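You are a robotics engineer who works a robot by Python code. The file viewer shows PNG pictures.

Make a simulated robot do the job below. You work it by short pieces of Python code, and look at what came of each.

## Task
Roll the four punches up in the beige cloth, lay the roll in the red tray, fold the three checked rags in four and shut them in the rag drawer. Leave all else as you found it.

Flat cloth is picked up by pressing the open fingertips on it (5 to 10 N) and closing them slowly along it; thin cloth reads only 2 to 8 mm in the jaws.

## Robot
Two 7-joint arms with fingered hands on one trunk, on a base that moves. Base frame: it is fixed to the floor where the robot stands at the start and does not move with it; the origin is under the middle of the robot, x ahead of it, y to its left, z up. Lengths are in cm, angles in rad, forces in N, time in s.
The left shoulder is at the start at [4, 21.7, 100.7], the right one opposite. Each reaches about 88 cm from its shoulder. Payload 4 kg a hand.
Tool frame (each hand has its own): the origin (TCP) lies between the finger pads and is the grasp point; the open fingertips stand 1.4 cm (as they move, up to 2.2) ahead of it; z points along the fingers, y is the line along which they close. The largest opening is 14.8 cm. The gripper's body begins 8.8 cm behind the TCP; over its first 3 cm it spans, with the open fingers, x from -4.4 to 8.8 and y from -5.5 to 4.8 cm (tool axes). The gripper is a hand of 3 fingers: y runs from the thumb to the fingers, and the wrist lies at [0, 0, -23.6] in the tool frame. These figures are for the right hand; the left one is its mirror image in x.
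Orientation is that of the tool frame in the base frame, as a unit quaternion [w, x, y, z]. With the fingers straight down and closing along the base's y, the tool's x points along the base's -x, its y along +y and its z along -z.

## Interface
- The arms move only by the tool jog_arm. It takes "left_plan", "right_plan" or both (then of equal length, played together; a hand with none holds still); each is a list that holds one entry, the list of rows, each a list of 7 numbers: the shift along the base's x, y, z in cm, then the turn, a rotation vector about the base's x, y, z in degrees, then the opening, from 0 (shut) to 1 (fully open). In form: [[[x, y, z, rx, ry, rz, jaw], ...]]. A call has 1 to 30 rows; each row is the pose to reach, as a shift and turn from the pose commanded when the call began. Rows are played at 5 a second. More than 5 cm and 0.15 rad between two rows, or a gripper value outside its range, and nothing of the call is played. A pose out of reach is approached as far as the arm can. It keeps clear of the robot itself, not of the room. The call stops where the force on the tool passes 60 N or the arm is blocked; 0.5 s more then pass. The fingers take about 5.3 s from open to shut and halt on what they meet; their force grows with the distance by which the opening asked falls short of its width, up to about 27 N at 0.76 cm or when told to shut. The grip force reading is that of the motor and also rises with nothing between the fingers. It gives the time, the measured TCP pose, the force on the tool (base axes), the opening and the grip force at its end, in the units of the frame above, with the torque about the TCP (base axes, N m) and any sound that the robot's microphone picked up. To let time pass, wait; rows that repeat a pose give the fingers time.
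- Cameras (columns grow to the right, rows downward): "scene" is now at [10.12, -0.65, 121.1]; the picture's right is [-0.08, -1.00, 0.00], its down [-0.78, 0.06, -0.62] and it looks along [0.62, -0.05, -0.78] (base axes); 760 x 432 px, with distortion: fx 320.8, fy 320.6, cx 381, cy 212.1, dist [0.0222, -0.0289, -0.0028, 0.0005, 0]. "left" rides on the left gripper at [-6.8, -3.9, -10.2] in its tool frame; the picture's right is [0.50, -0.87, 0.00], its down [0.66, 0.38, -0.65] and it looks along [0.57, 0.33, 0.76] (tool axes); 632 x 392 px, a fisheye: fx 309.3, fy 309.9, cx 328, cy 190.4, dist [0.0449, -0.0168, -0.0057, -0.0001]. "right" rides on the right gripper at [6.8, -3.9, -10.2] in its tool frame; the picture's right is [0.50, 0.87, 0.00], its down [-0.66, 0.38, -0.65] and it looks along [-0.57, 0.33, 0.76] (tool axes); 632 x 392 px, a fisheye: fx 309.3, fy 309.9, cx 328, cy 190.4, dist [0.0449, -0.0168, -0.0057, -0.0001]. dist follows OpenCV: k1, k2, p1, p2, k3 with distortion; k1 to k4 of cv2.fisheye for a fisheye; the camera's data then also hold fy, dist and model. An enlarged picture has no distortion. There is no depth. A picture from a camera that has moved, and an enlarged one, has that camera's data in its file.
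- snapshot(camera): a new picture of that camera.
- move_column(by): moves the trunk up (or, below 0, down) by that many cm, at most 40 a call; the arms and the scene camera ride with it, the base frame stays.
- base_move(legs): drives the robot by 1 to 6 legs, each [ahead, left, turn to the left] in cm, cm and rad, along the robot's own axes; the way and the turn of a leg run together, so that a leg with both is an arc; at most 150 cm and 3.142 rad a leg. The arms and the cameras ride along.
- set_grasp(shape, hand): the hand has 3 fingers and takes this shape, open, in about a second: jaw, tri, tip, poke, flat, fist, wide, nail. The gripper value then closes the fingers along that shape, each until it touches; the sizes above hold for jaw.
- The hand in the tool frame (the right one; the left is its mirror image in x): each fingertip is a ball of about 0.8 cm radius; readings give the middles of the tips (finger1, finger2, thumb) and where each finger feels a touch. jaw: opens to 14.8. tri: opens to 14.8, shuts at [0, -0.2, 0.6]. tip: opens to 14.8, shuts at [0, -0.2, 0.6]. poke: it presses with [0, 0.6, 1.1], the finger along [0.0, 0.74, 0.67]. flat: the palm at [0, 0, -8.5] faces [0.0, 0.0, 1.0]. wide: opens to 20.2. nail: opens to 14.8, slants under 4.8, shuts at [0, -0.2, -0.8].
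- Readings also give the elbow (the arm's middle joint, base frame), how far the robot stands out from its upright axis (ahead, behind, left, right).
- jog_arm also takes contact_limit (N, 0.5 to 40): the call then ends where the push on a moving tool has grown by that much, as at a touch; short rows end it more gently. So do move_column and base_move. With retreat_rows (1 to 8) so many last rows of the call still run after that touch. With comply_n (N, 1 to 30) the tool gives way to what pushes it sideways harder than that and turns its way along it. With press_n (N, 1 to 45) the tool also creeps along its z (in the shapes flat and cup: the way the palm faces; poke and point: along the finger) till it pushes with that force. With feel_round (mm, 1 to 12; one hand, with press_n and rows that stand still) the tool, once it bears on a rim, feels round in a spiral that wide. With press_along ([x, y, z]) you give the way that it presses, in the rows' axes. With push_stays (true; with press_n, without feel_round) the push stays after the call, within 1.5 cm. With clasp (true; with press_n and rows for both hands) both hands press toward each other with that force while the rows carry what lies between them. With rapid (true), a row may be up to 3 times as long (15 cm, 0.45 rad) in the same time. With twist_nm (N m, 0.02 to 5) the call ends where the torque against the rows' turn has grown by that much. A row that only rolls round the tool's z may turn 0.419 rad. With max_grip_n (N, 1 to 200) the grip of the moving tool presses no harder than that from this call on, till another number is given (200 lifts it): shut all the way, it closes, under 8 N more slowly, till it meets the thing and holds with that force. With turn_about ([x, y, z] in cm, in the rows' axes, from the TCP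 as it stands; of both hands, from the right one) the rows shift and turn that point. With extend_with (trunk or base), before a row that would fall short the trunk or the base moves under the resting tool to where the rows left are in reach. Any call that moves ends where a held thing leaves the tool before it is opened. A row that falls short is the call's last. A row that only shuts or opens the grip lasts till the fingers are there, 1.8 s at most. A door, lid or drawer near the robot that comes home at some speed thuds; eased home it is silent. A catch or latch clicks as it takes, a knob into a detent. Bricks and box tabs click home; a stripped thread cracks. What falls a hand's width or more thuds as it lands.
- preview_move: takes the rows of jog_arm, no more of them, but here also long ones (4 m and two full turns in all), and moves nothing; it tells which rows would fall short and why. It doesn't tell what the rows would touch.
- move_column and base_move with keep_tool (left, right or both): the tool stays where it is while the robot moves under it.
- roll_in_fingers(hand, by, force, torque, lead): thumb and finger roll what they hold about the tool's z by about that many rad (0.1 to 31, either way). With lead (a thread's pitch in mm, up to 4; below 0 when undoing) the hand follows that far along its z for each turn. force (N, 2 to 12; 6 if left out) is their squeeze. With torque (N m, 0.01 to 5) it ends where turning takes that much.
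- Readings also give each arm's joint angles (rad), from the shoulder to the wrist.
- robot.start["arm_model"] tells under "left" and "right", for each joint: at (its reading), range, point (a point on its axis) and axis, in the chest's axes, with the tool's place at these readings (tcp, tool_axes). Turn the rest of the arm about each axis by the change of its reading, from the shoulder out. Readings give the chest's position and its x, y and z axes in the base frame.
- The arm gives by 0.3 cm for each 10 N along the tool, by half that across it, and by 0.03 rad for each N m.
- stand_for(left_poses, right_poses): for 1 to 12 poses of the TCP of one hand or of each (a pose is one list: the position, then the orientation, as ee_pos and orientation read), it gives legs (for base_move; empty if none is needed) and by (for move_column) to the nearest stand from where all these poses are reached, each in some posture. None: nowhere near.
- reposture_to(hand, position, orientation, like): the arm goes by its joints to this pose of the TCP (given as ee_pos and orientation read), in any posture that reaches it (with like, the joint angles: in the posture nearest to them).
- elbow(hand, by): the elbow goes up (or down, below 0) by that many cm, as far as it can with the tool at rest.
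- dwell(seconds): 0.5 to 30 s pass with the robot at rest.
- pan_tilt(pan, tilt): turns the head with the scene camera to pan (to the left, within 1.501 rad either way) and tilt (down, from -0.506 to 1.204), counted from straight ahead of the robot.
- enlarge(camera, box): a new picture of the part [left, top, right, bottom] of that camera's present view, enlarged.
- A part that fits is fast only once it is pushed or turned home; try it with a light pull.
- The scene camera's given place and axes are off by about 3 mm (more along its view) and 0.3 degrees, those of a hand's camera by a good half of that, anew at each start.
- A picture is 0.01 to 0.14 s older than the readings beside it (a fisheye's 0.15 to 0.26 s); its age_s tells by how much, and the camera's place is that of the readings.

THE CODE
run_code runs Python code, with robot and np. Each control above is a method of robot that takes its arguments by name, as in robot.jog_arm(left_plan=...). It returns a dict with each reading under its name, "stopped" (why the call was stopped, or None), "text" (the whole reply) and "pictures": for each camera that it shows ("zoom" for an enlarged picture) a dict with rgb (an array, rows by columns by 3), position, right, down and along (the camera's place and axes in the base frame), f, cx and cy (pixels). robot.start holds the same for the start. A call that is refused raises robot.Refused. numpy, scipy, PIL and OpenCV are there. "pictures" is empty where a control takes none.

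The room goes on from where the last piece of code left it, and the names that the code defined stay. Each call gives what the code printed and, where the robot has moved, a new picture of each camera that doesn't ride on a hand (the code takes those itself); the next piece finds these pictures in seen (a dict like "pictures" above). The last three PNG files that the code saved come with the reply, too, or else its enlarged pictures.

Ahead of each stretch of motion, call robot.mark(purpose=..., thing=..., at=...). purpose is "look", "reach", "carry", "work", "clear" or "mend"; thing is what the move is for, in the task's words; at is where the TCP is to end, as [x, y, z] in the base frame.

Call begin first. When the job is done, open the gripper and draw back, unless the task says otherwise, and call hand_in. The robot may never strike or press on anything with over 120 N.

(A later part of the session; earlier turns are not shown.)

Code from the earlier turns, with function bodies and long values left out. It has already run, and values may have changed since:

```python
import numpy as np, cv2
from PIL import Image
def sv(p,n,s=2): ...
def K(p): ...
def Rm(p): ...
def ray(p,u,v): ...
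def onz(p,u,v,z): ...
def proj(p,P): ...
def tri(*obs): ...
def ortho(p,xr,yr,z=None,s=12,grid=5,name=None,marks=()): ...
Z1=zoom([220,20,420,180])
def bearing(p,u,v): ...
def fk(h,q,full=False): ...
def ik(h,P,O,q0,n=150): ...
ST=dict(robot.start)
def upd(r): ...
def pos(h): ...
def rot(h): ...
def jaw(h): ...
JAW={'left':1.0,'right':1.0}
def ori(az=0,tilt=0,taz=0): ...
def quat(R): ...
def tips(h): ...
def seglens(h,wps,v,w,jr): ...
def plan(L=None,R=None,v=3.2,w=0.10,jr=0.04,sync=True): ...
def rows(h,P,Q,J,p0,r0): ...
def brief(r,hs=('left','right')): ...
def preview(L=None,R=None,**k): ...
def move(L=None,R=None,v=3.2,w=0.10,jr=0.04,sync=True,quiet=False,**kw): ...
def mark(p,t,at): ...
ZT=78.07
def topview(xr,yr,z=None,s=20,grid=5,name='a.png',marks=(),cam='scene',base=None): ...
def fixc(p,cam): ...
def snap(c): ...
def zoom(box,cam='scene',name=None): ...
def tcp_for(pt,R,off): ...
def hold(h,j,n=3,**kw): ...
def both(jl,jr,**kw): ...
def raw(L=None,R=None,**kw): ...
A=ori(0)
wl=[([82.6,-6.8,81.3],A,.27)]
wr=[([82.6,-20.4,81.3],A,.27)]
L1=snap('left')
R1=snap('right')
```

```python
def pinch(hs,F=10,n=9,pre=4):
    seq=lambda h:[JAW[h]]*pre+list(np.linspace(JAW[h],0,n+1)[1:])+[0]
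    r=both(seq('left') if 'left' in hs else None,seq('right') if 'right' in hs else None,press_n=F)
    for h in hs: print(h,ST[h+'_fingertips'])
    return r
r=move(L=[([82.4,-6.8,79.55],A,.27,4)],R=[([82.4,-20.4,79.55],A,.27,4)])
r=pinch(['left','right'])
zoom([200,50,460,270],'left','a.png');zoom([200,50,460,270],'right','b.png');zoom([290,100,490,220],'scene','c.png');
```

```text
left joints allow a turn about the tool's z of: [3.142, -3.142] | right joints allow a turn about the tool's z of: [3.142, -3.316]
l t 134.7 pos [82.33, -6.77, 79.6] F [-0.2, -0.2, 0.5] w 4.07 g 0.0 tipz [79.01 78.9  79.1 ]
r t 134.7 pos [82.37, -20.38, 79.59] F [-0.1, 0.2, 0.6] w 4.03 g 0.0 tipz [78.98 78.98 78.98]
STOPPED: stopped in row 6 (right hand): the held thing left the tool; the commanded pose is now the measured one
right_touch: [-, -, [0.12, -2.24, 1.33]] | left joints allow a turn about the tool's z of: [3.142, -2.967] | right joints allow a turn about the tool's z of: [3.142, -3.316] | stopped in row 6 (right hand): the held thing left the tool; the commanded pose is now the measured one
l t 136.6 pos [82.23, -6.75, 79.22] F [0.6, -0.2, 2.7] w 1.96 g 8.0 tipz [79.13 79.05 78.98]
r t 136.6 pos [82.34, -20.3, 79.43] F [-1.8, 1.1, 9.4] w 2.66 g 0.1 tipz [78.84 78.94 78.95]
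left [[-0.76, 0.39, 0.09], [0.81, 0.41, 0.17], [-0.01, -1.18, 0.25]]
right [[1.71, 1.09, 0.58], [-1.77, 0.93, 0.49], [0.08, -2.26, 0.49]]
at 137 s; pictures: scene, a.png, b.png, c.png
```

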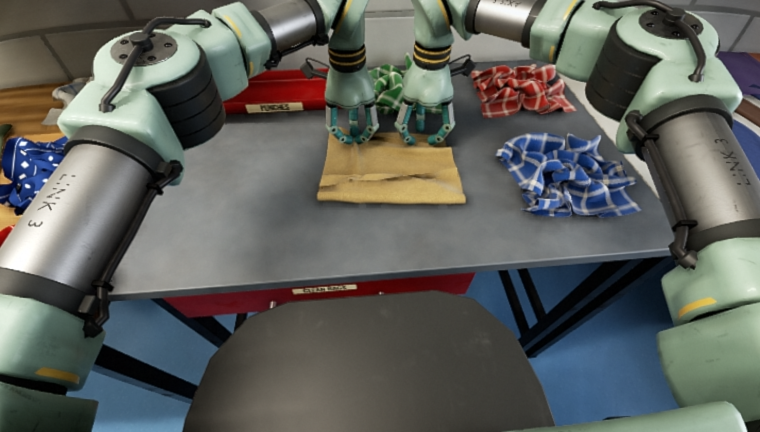

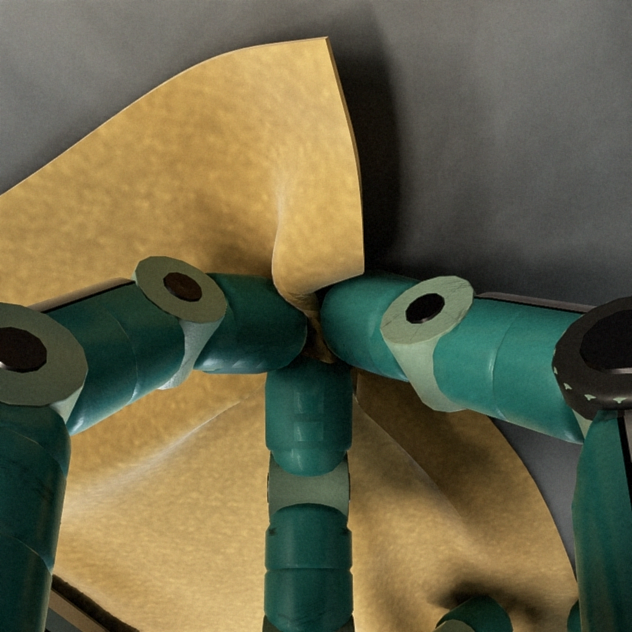

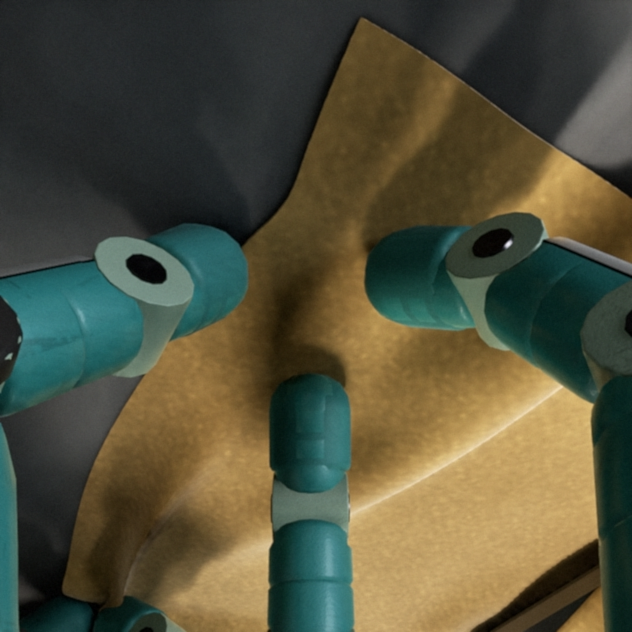

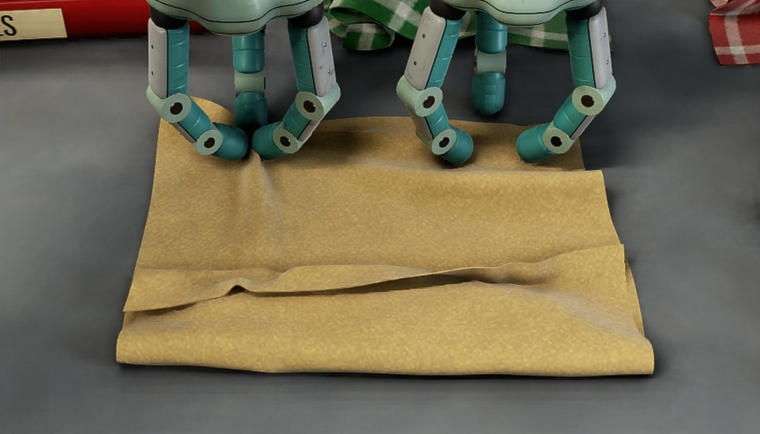

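```python
r=both([.1,.05,0,0,0,0],[.15,.12,.08,.04,0,0],press_n=8)
print(ST['left_fingertips'],ST['right_fingertips'])
zoom([200,50,460,270],'left','a.png');zoom([200,50,460,270],'right','b.png');zoom([290,100,490,220],'scene','c.png');
```

```text
right_touch: [-, -, [0.12, -0.89, 1.17]] | left joints allow a turn about the tool's z of: [3.142, -2.967] | right joints allow a turn about the tool's z of: [3.142, -3.316]
l t 141.0 pos [82.29, -6.8, 79.28] F [1.0, -0.8, 8.8] w 1.25 g 26.9 tipz [78.93 78.99 79.  ]
r t 141.0 pos [82.49, -20.33, 79.17] F [1.6, 0.5, 7.8] w 1.43 g 27.0 tipz [79.   79.01 78.89]
[[-0.61, 0.42, 0.34], [0.66, 0.42, 0.29], [-0.03, -0.81, 0.29]] [[0.62, 0.41, 0.17], [-0.46, 0.26, 0.16], [-0.02, -0.96, 0.29]]
at 142 s; pictures: scene, a.png, b.png, c.png
```

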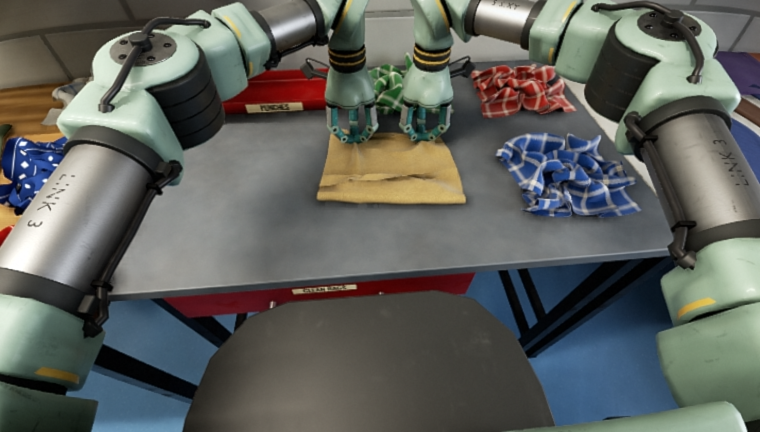

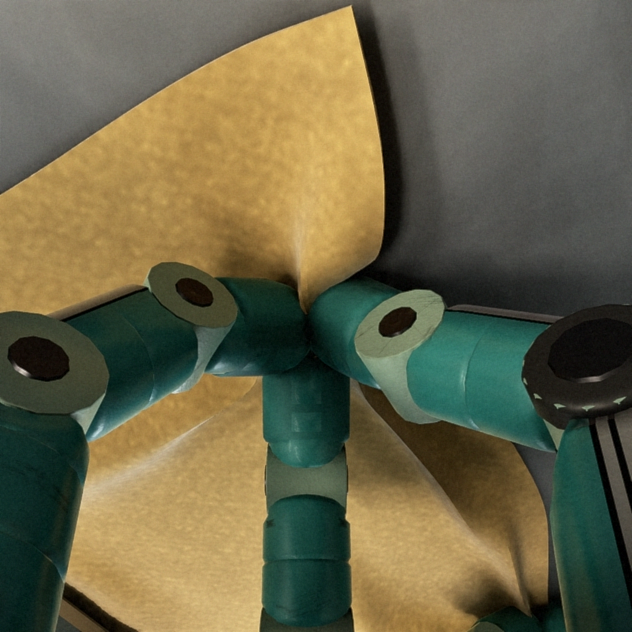

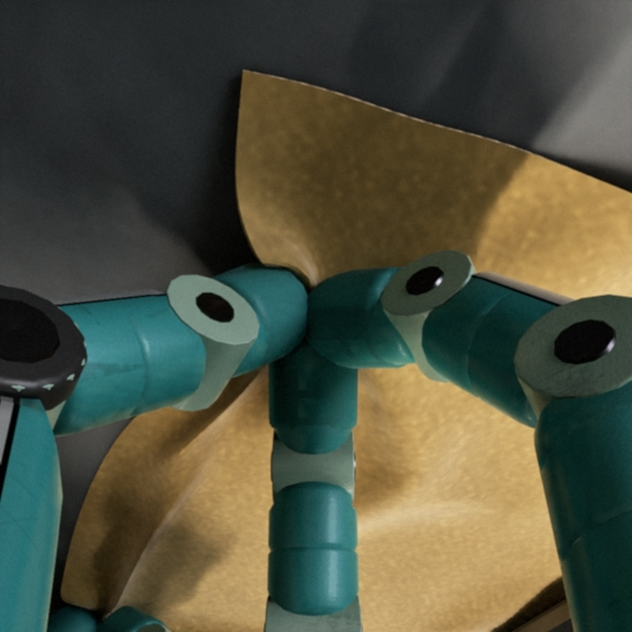

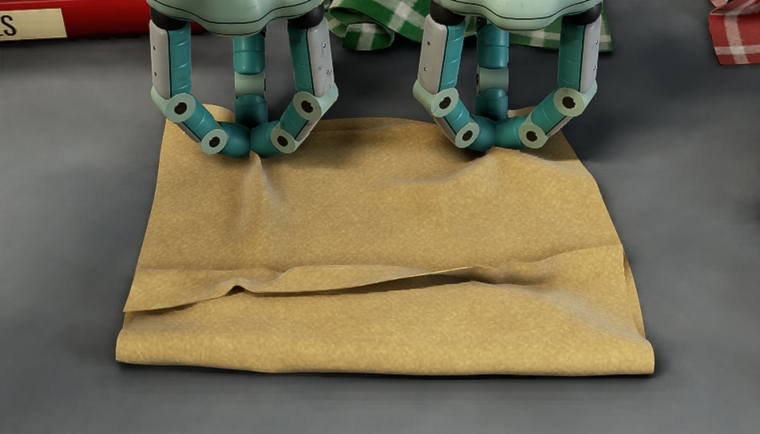

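```python
OFF={'left':np.zeros(3),'right':np.zeros(3)}
def pressed(h,k=0.045): OFF[h]=np.array([0,0,-k*max(0,ST[h+'_force'][2])])
def move(L=None,R=None,v=3.2,w=0.10,jr=0.04,sync=True,quiet=False,**kw):
    pl=plan(L,R,v,w,jr,sync);N=len(next(iter(pl.values()))[0]);nc=int(np.ceil(N/30));ed=np.linspace(0,N,nc+1).round().astype(int)
    base={h:(pos(h)+OFF[h],rot(h)) for h in pl}
    for h in pl: OFF[h]=np.zeros(3)
    for a,b in zip(ed[:-1],ed[1:]):
        args={h+'_plan':[rows(h,pl[h][0][a:b],pl[h][1][a:b],pl[h][2][a:b],*base[h])] for h in pl}
        r=upd(robot.jog_arm(**args,**kw))
        for h in pl: JAW[h]=float(pl[h][2][b-1]);base[h]=(pl[h][0][b-1],pl[h][1][b-1])
        if r['stopped']: break
    if not quiet: brief(r,list(pl))
    return r
def brief(r,hs=('left','right')):
    if r.get('stopped'): print('STOPPED:',r['stopped'])
    known=('clock','left_','right_','trunk travel','robot x','stands out','chest ','head pan','left joints allow','right joints allow','stopped in')
    ex=[l for l in r['text'].split('\n') if not l.startswith(known) or '_touch' in l]
    if ex: print(' | '.join(ex))
    for h in hs: print(h[0],'t',ST['clock'],'pos',ST[h+'_ee_pos'],'F',ST[h+'_force'],'w',ST[h+'_gripper_width'],'g',ST[h+'_grasp_force'],'tipz',tips(h)[:,2].round(2))
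pressed('left');pressed('right')
def pair(wps,yl=-6.8,yr=-20.4,az=0):
    return dict(L=[([w[0],yl,w[1]],ori(az,w[2],az),w[3])+tuple(w[4:]) for w in wps],R=[([w[0],yr,w[1]],ori(az,w[2],az),w[3])+tuple(w[4:]) for w in wps])
mark('work','beige cloth (roll up)',[72,-6.8,88.5])
r=move(**pair([(81.5,81.5,2,0,3),(78,86,6,0,4),(72,88.5,12,0,4)]))
zoom([290,90,490,230],'scene','c.png');sv(snap('left'),'a.png',1.5);sv(snap('right'),'b.png',1.5)
```

```text
l t 145.3 pos [71.95, -6.74, 88.46] F [0.5, -0.5, -1.4] w 1.23 g 27.3 tipz [88.15 88.07 88.34]
r t 145.3 pos [71.9, -20.44, 88.41] F [0.0, 1.0, 0.2] w 1.43 g 26.8 tipz [88.16 88.2  88.26]
at 146 s; pictures: scene, c.png, a.png, b.png
```

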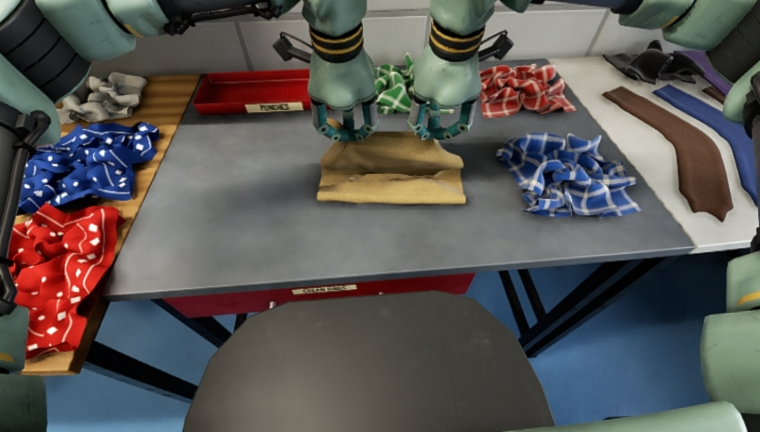

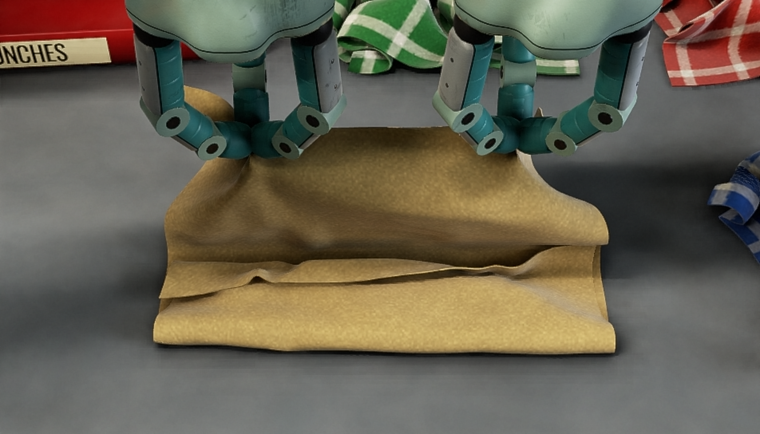

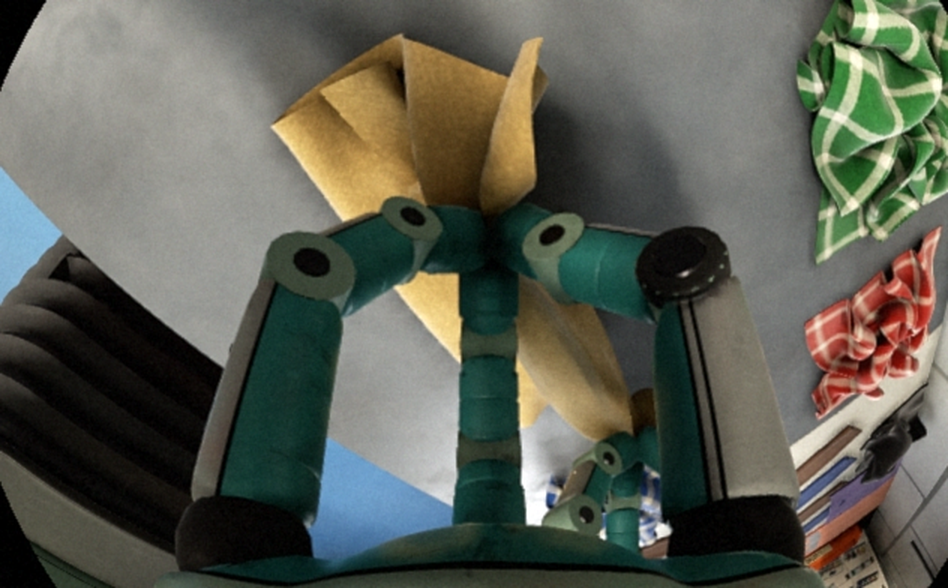

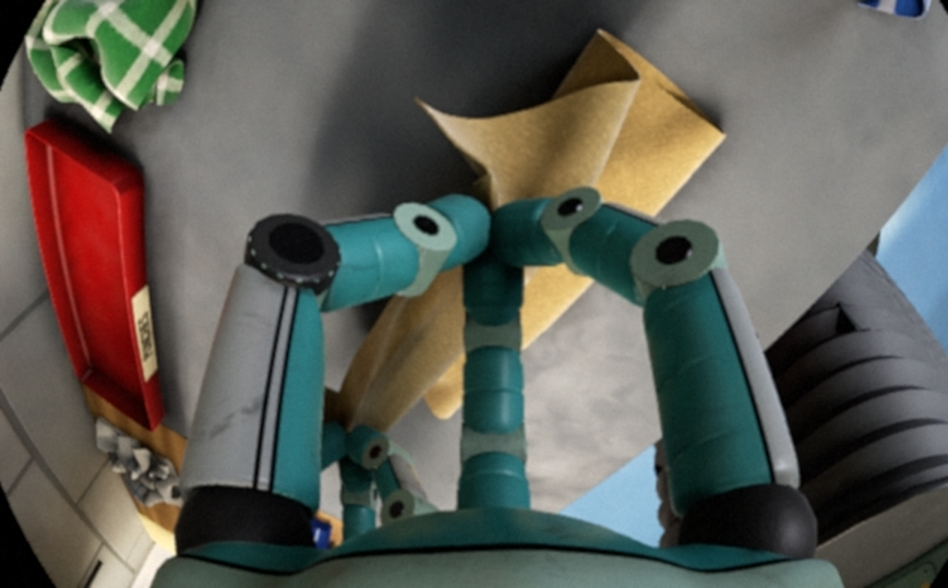

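```python
mark('work','beige cloth (roll up)',[61,-6.8,80.8])
r=move(**pair([(66,87.3,17,0,3),(62.2,83.8,22,0,3),(60.8,80.9,25,0,4)],yl=-6.6,yr=-20.6))
zoom([290,150,490,270],'scene','c.png');sv(snap('left'),'a.png',1.5);sv(snap('right'),'b.png',1.5)
```

```text
l t 148.3 pos [60.84, -6.71, 80.91] F [0.6, -1.3, -2.3] w 1.21 g 27.2 tipz [80.54 80.46 80.99]
r t 148.3 pos [60.75, -20.61, 80.9] F [-0.5, 0.4, 2.0] w 1.43 g 26.9 tipz [80.57 80.64 80.94]
at 149 s; pictures: scene, c.png, a.png, b.png
```

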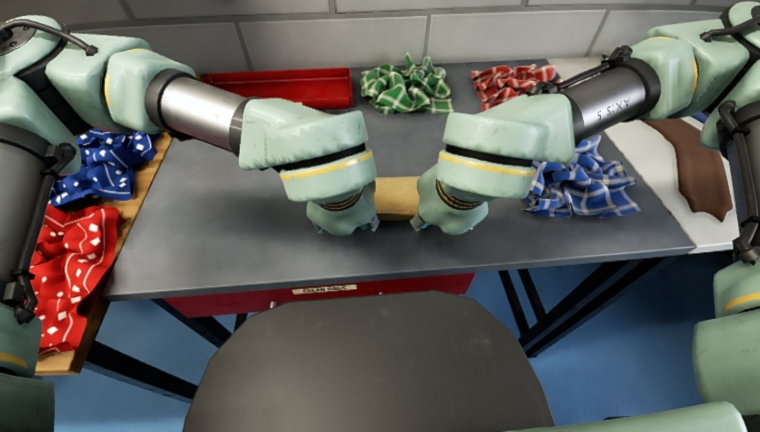

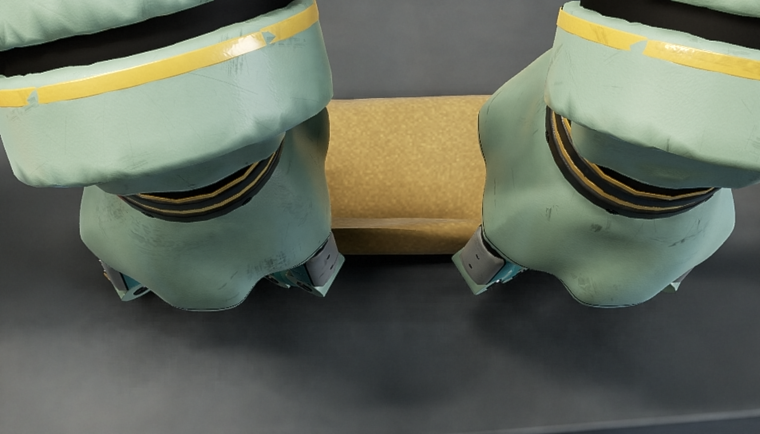

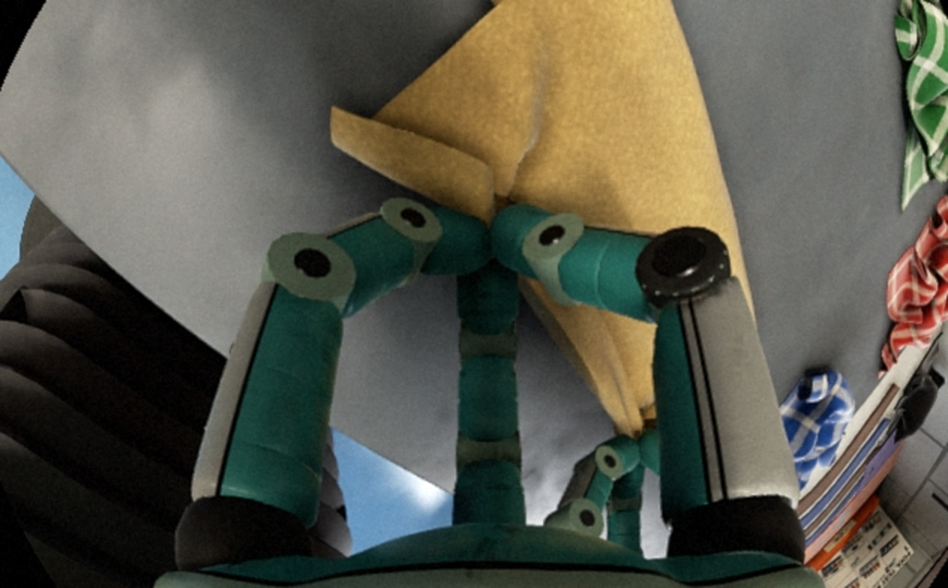

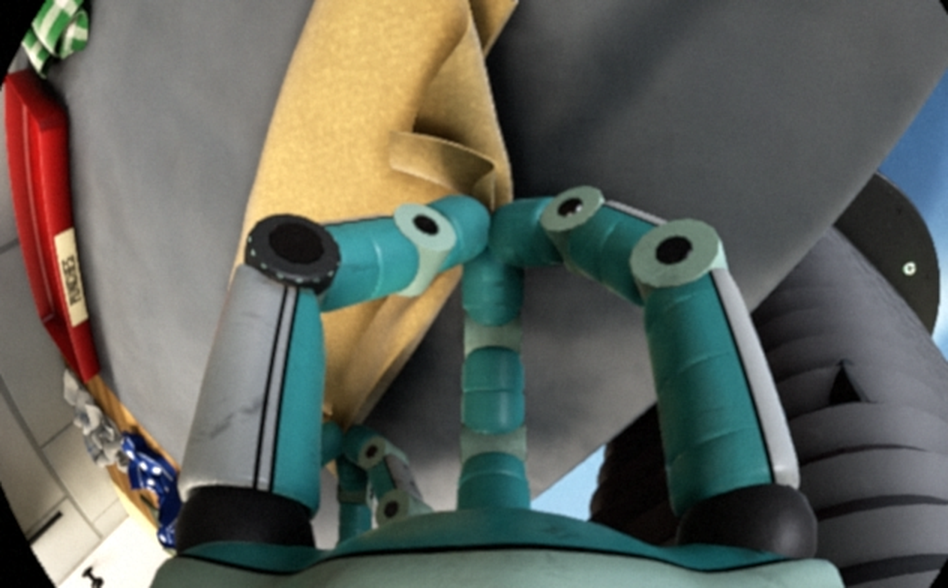

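```python
r=move(**pair([(60.4,80.0,20,0,3)],yl=-6.6,yr=-20.6),quiet=True)
JAW['left']=JAW['right']=0.07
mark('clear','beige cloth',[62,-6.6,85])
r=move(**pair([(60.0,80.15,20,.2,3),(57.8,80.2,15,.24,4),(59,84,0,.4,4),(64,86,-12,.5,4)],yl=-6.6,yr=-20.6))
topview((52,80),(-30,2),z=ZT+1.0,s=30,grid=1,name='c.png');sv(snap('left'),'a.png',1.5);sv(snap('right'),'b.png',1.5)
```

```text
l t 154.1 pos [64.0, -6.6, 86.04] F [-1.3, 0.4, 0.4] w 7.26 g 0.0 tipz [85.95 85.95 84.53]
r t 154.1 pos [63.98, -20.67, 86.05] F [0.2, 1.2, -0.8] w 7.24 g 0.1 tipz [85.99 85.9  84.6 ]
at 154 s; pictures: scene, c.png, a.png, b.png
```

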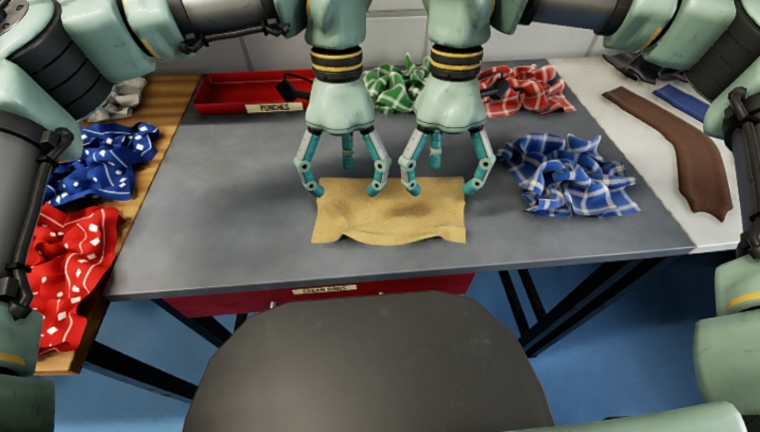

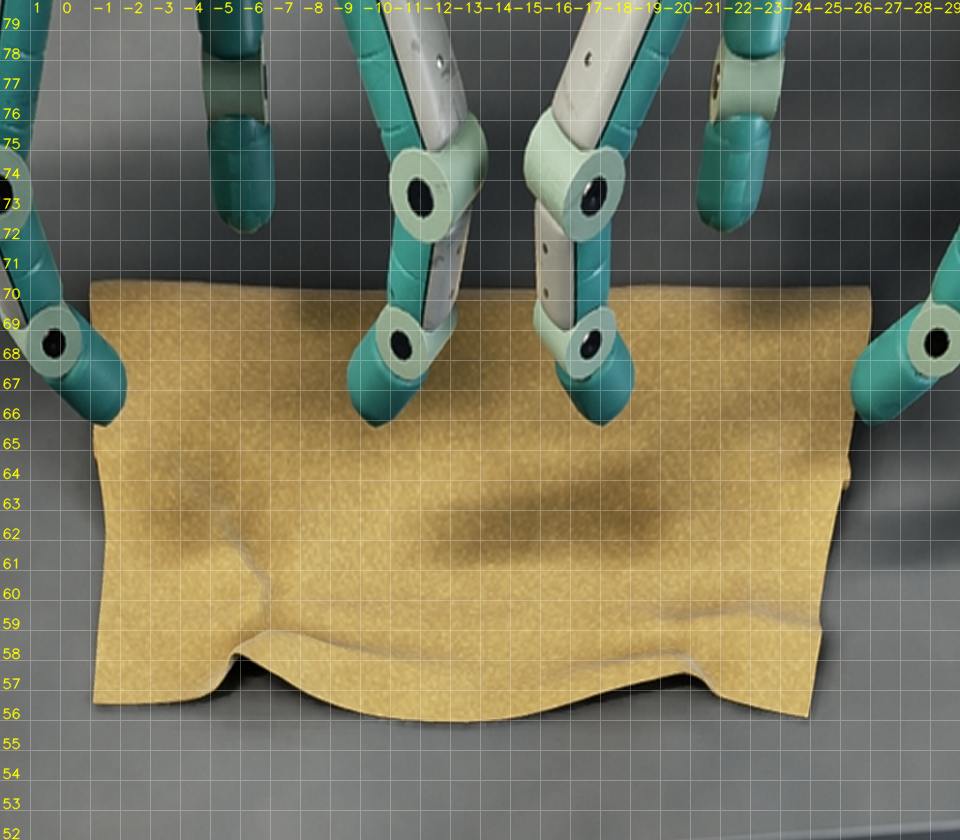

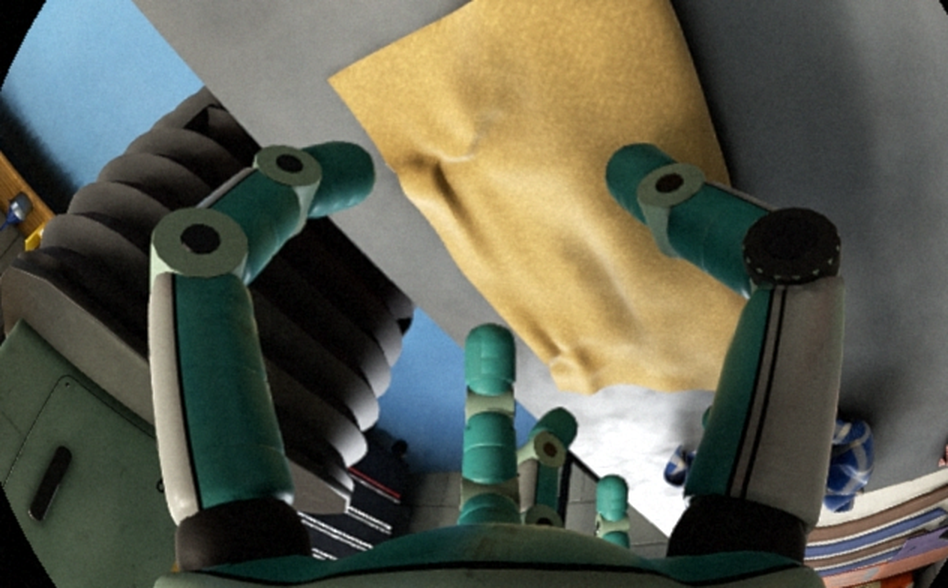

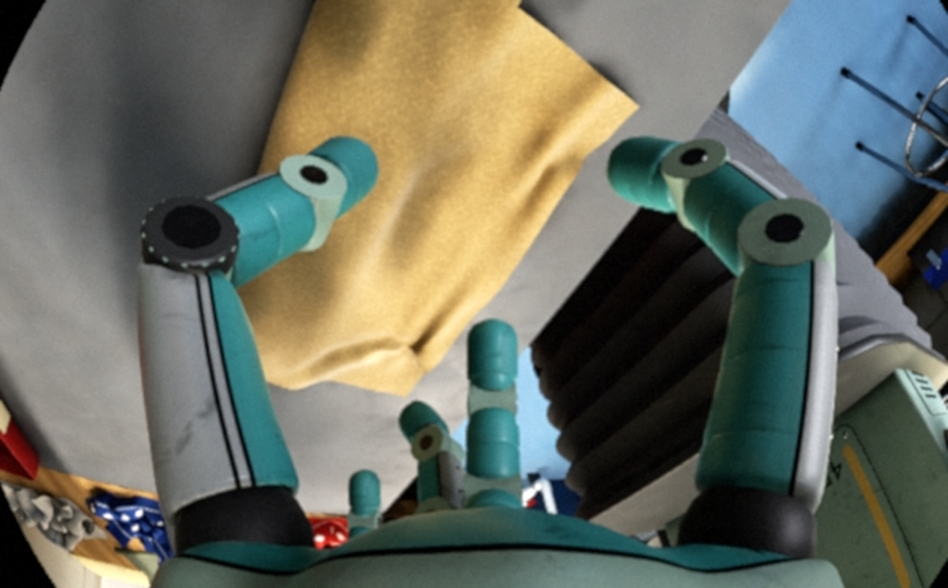

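```python
ZB=zoom([485,115,655,230],'scene','a.png')
ZTr=zoom([185,55,325,125],'scene','b.png')
R1=snap('right')
Image.fromarray(Z1['rgb']).save('c.png')
print(Z1['rgb'].shape)
```

```text
(434, 760, 3)
at 154 s; pictures: a.png, b.png, c.png
```

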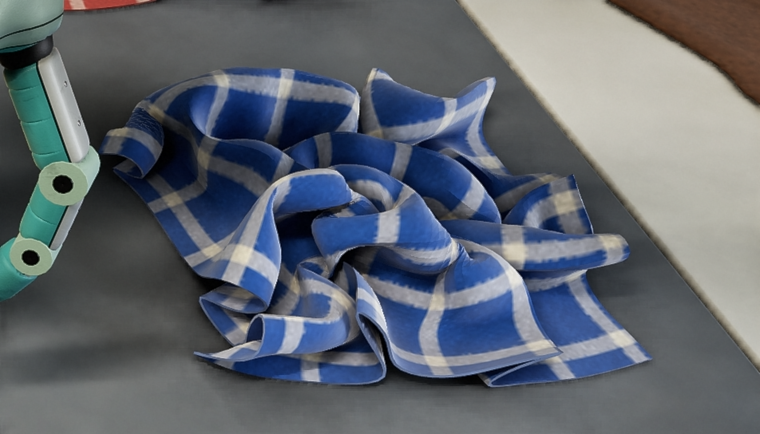

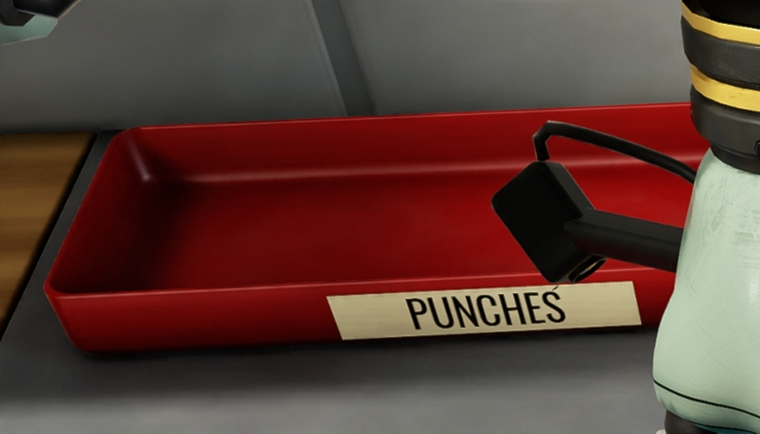

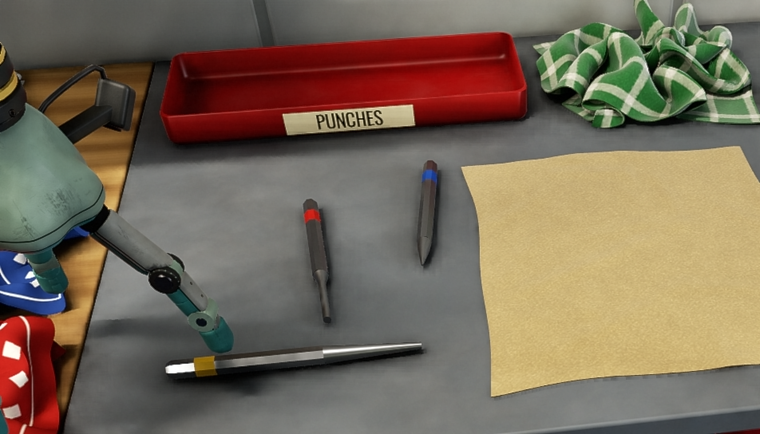

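```python
Z1c=fixc(Z1,'scene')
print('rim near-left',tri((ZTr,52,293),(Z1c,165,116)))
print('rim far-left',tri((ZTr,127,129),(Z1c,180,53)))
print('label tl',tri((ZTr,327,296),(Z1c,282,113)),'bl',tri((ZTr,342,339),(Z1c,287,135)))
print('base near-left',onz(ZTr,88,352,ZT),'near right',onz(Z1c,522,120,ZT))
for z in (80.6,81.1,81.6): print(z,[onz(Z1c,u,v,z).round(1) for u,v in((165,116),(523,90),(180,53),(508,32))])
print('floor far',onz(ZTr,200,184,ZT+.4),'wall',onz(ZTr,95,133,ZT),onz(Z1c,700,26,ZT))
```

```text
rim near-left (array([90.71, 27.16, 81.22]), [0.0, 0.0])
rim far-left (array([102.19,  27.61,  81.75]), [0.02, 0.02])
label tl (array([91.  , 16.66, 80.85]), [0.08, 0.08]) bl (array([91.12, 16.74, 78.73]), [0.02, 0.02])
base near-left [91.35072301 27.32835936 78.07      ] near right [93.48119499 -5.60333902 78.07      ]
80.6 [array([92. , 27.6, 80.6]), array([94.3, -5.8, 80.6]), array([105. ,  28.5,  80.6]), array([107.1,  -5.1,  80.6])]
81.1 [array([90.9, 27.2, 81.1]), array([93.2, -5.7, 81.1]), array([103.8,  28.1,  81.1]), array([105.9,  -5. ,  81.1])]
81.6 [array([89.9, 26.9, 81.6]), array([92.2, -5.7, 81.6]), array([102.6,  27.7,  81.6]), array([104.7,  -5. ,  81.6])]
floor far [103.39209154  26.07414109  78.47      ] wall [108.6547575   32.64471128  78.07      ] [113.00085303 -27.00618517  78.07      ]
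at 154 s; pictures: none, as the robot has not moved
```

```python
A=ori(0)
mark('reach','roll of punches',[65.8,-13.6,79.7])
r=move(L=[([65,-8.5,85.5],ori(0,-6),.6,4),([65.8,-13.6,82.5],A,.72,5)],R=[([62,-31,90],ori(0,-4),.42,4),([59,-44,91],A,.3,5)])
sv(snap('left'),'a.png',1.5);topview((52,80),(-30,2),z=ZT+1.0,s=30,grid=1,name='c.png',marks=tips('left'));ortho(snap('left'),(52,80),(-30,2),z=ZT+1.0,s=30,grid=1,name='b.png',marks=tips('left'));
```

```text
l t 156.5 pos [65.75, -13.57, 82.42] F [-0.3, 0.6, -0.8] w 10.49 g 0.0 tipz [81.85 81.79 81.77]
r t 156.5 pos [59.01, -43.97, 90.88] F [0.6, 0.7, 0.1] w 4.4 g 0.0 tipz [90.32 90.28 90.3 ]
at 157 s; pictures: scene, a.png, c.png, b.png
```

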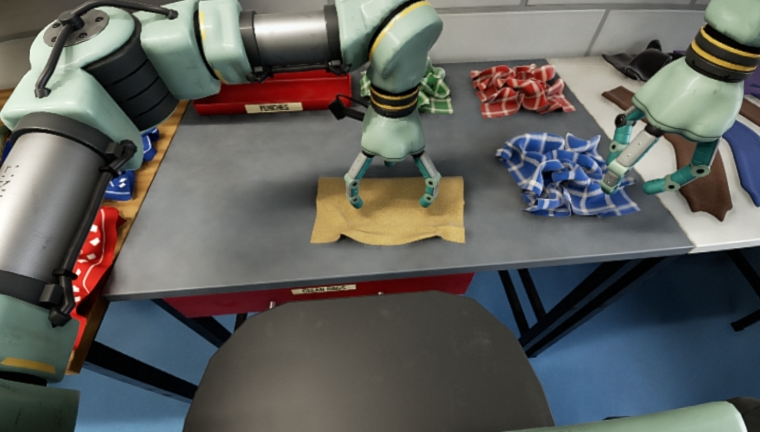

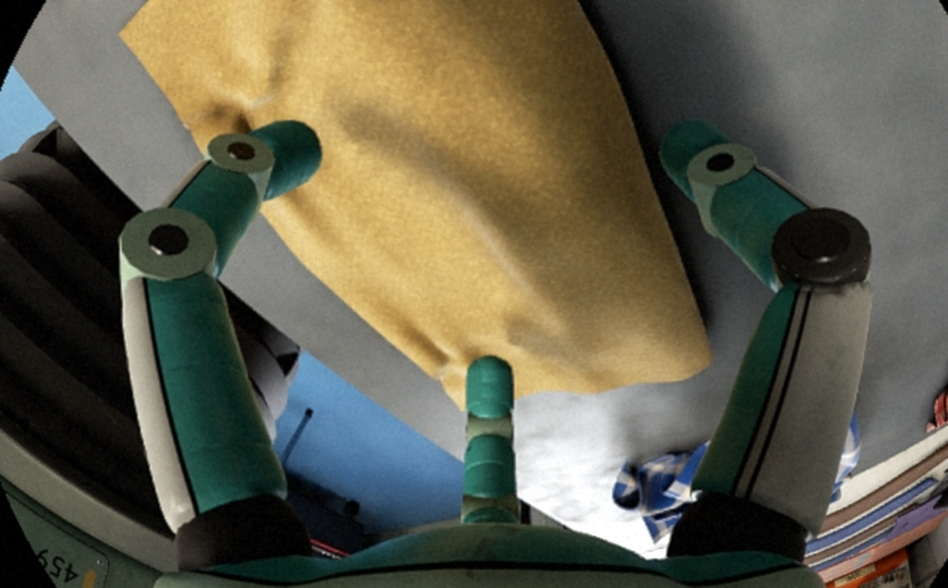

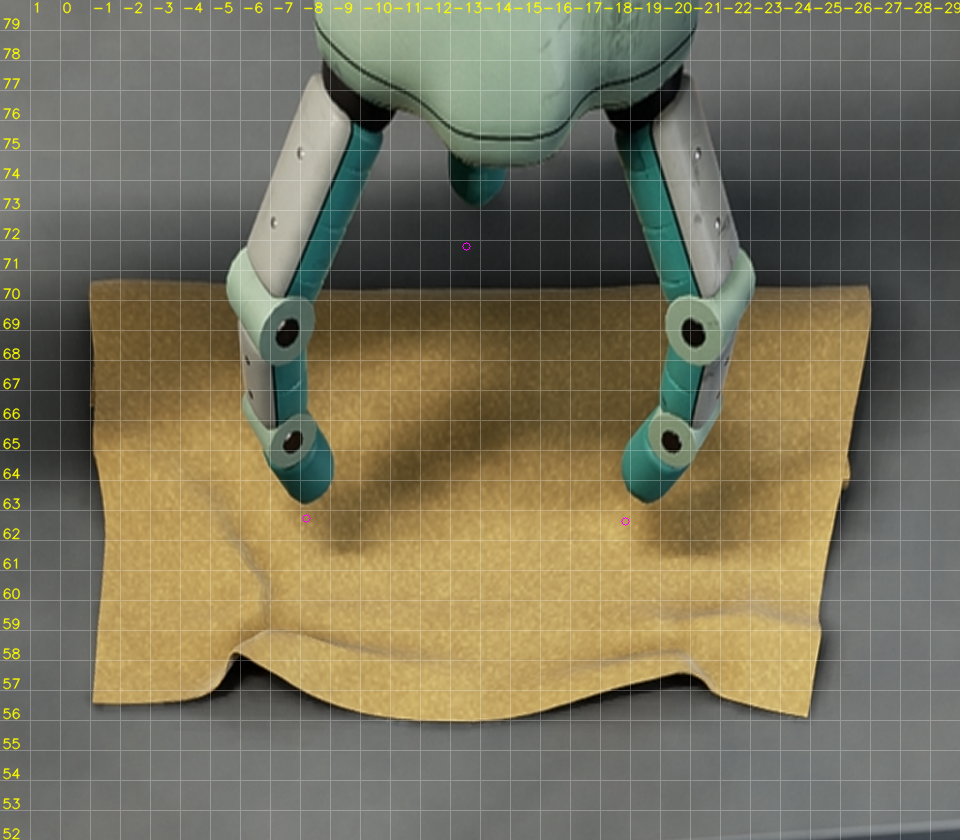

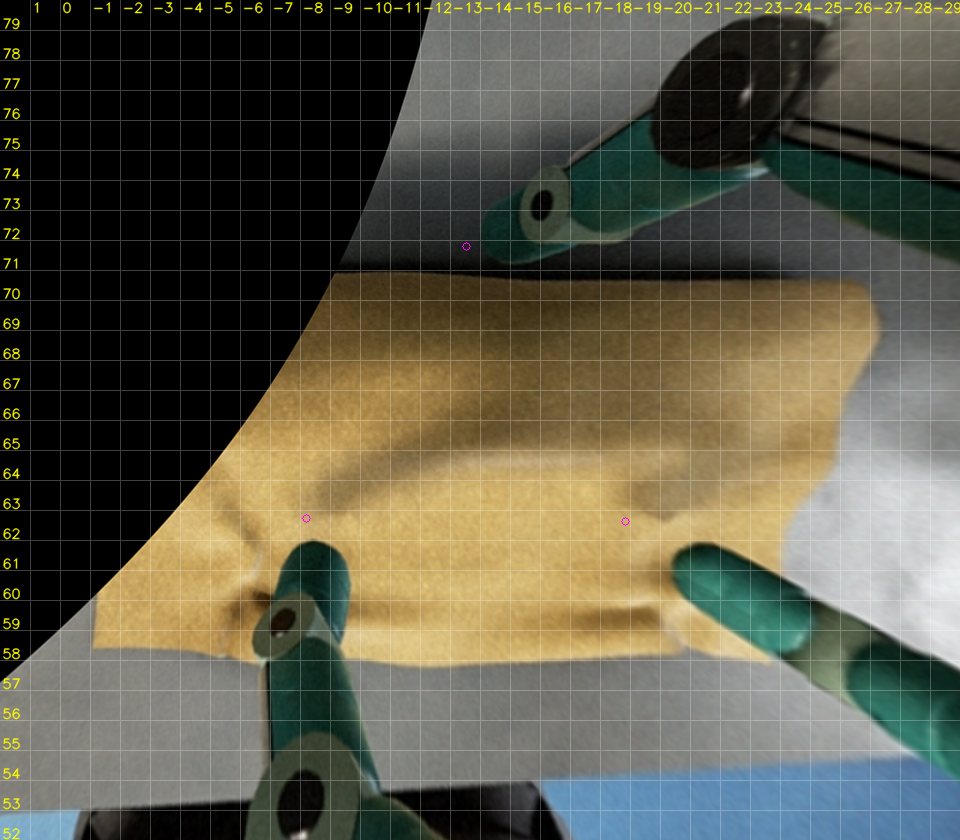

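```python
mark('reach','roll of punches',[64.9,-13.6,79.8])
r=move(L=[([64.95,-13.6,81.8],A,.89,5),([64.95,-13.6,79.8],A,.89,4)])
r=both([.6,.3,0,0],None,max_grip_n=15);print(ST['left_fingertips'])
sv(snap('left'),'a.png',1.5);zoom([290,140,490,260],'scene','c.png');
```

```text
l t 158.8 pos [64.99, -13.6, 79.79] F [-0.5, 0.3, -0.5] w 12.87 g 0.1 tipz [79.28 79.24 79.13]
left_touch: [-, -, [-0.21, -2.67, 1.15]]
l t 162.3 pos [65.2, -13.66, 80.35] F [4.2, 0.0, 10.9] w 4.14 g 5.1 tipz [80.35 80.3  79.98]
[[-1.18, 0.84, -0.01], [1.34, 0.97, 0.05], [0.08, -2.76, 0.39]]
at 163 s; pictures: scene, a.png, c.png
```

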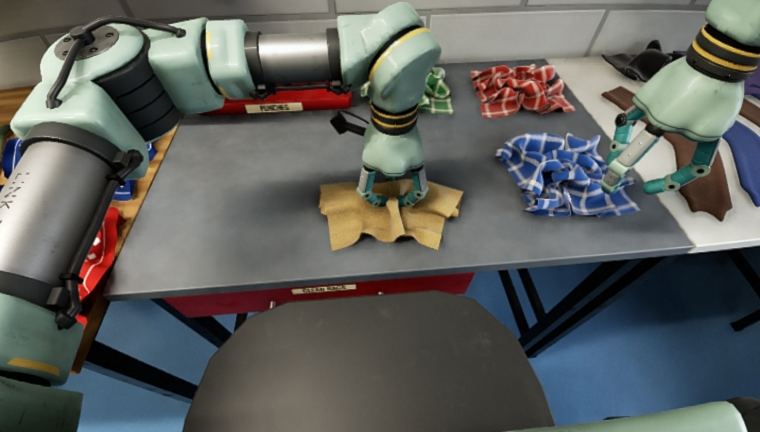

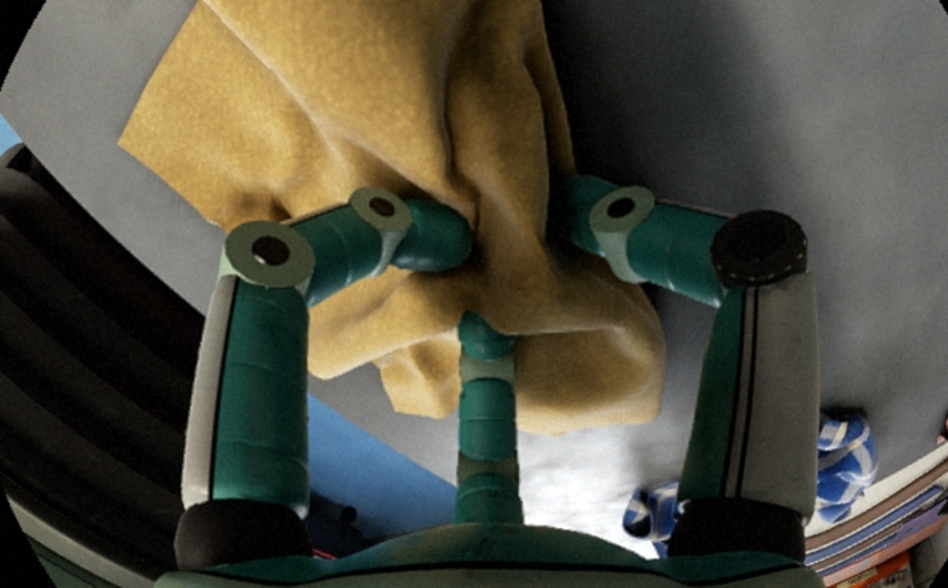

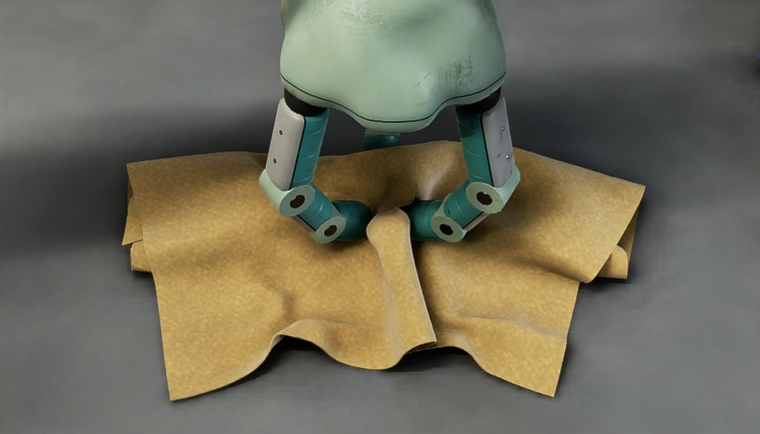

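```python
topview((52,80),(-30,2),z=ZT+.6,s=30,grid=1,name='c.png',marks=tips('left'));ortho(snap('left'),(52,80),(-30,2),z=ZT+1.0,s=30,grid=1,name='b.png',marks=tips('left'));
R1=snap('right');sv(R1,'a.png',1.5)
```

```text
at 163 s; pictures: c.png, b.png, a.png
```

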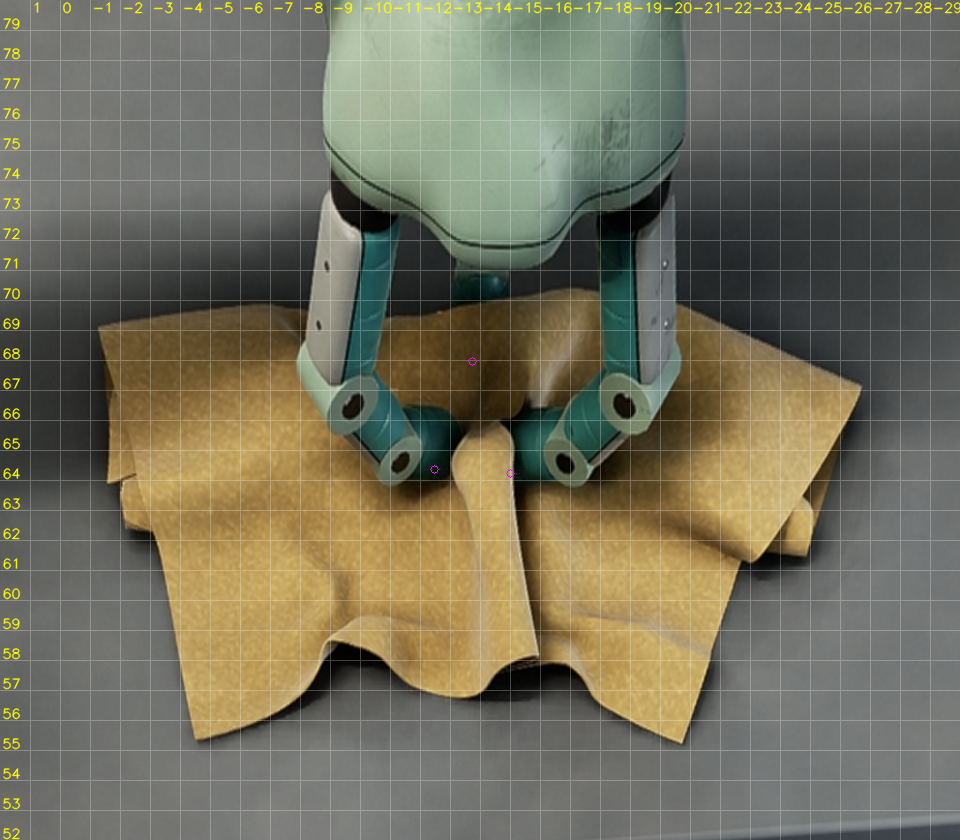

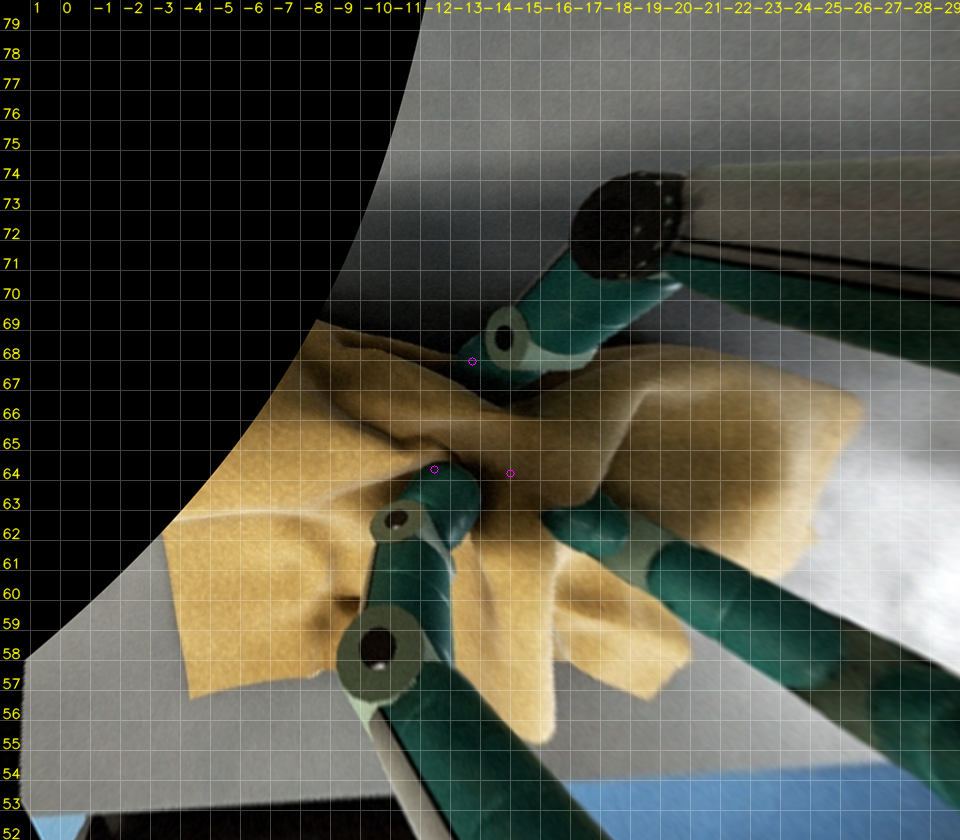

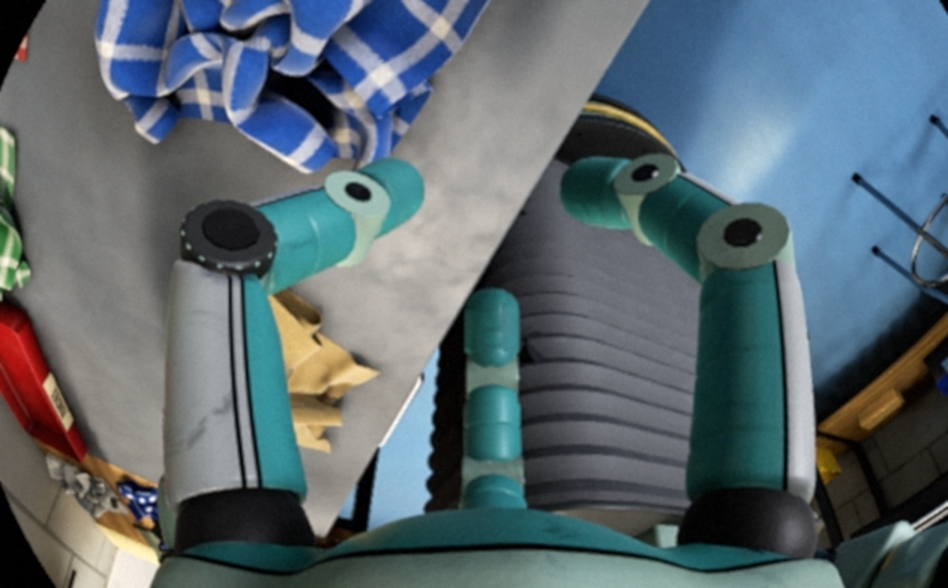

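```python
JAW['left']=0.26;OFF['left']=np.array([-.2,0,-.55])
mark('mend','roll of punches',[65,-13.6,84])
r=move(L=[([65.3,-13.6,80.85],A,.33,2),([65.3,-13.6,80.8],A,.8,12),([65.3,-13.6,84.5],A,.8,4)])
topview((52,80),(-30,2),z=ZT+.6,s=30,grid=1,name='c.png');sv(snap('left'),'a.png',1.5)
```

```text
l t 169.0 pos [65.2, -13.6, 84.48] F [0.1, -0.2, -1.0] w 11.68 g 0.1 tipz [83.91 83.89 83.85]
at 169 s; pictures: scene, c.png, a.png
```

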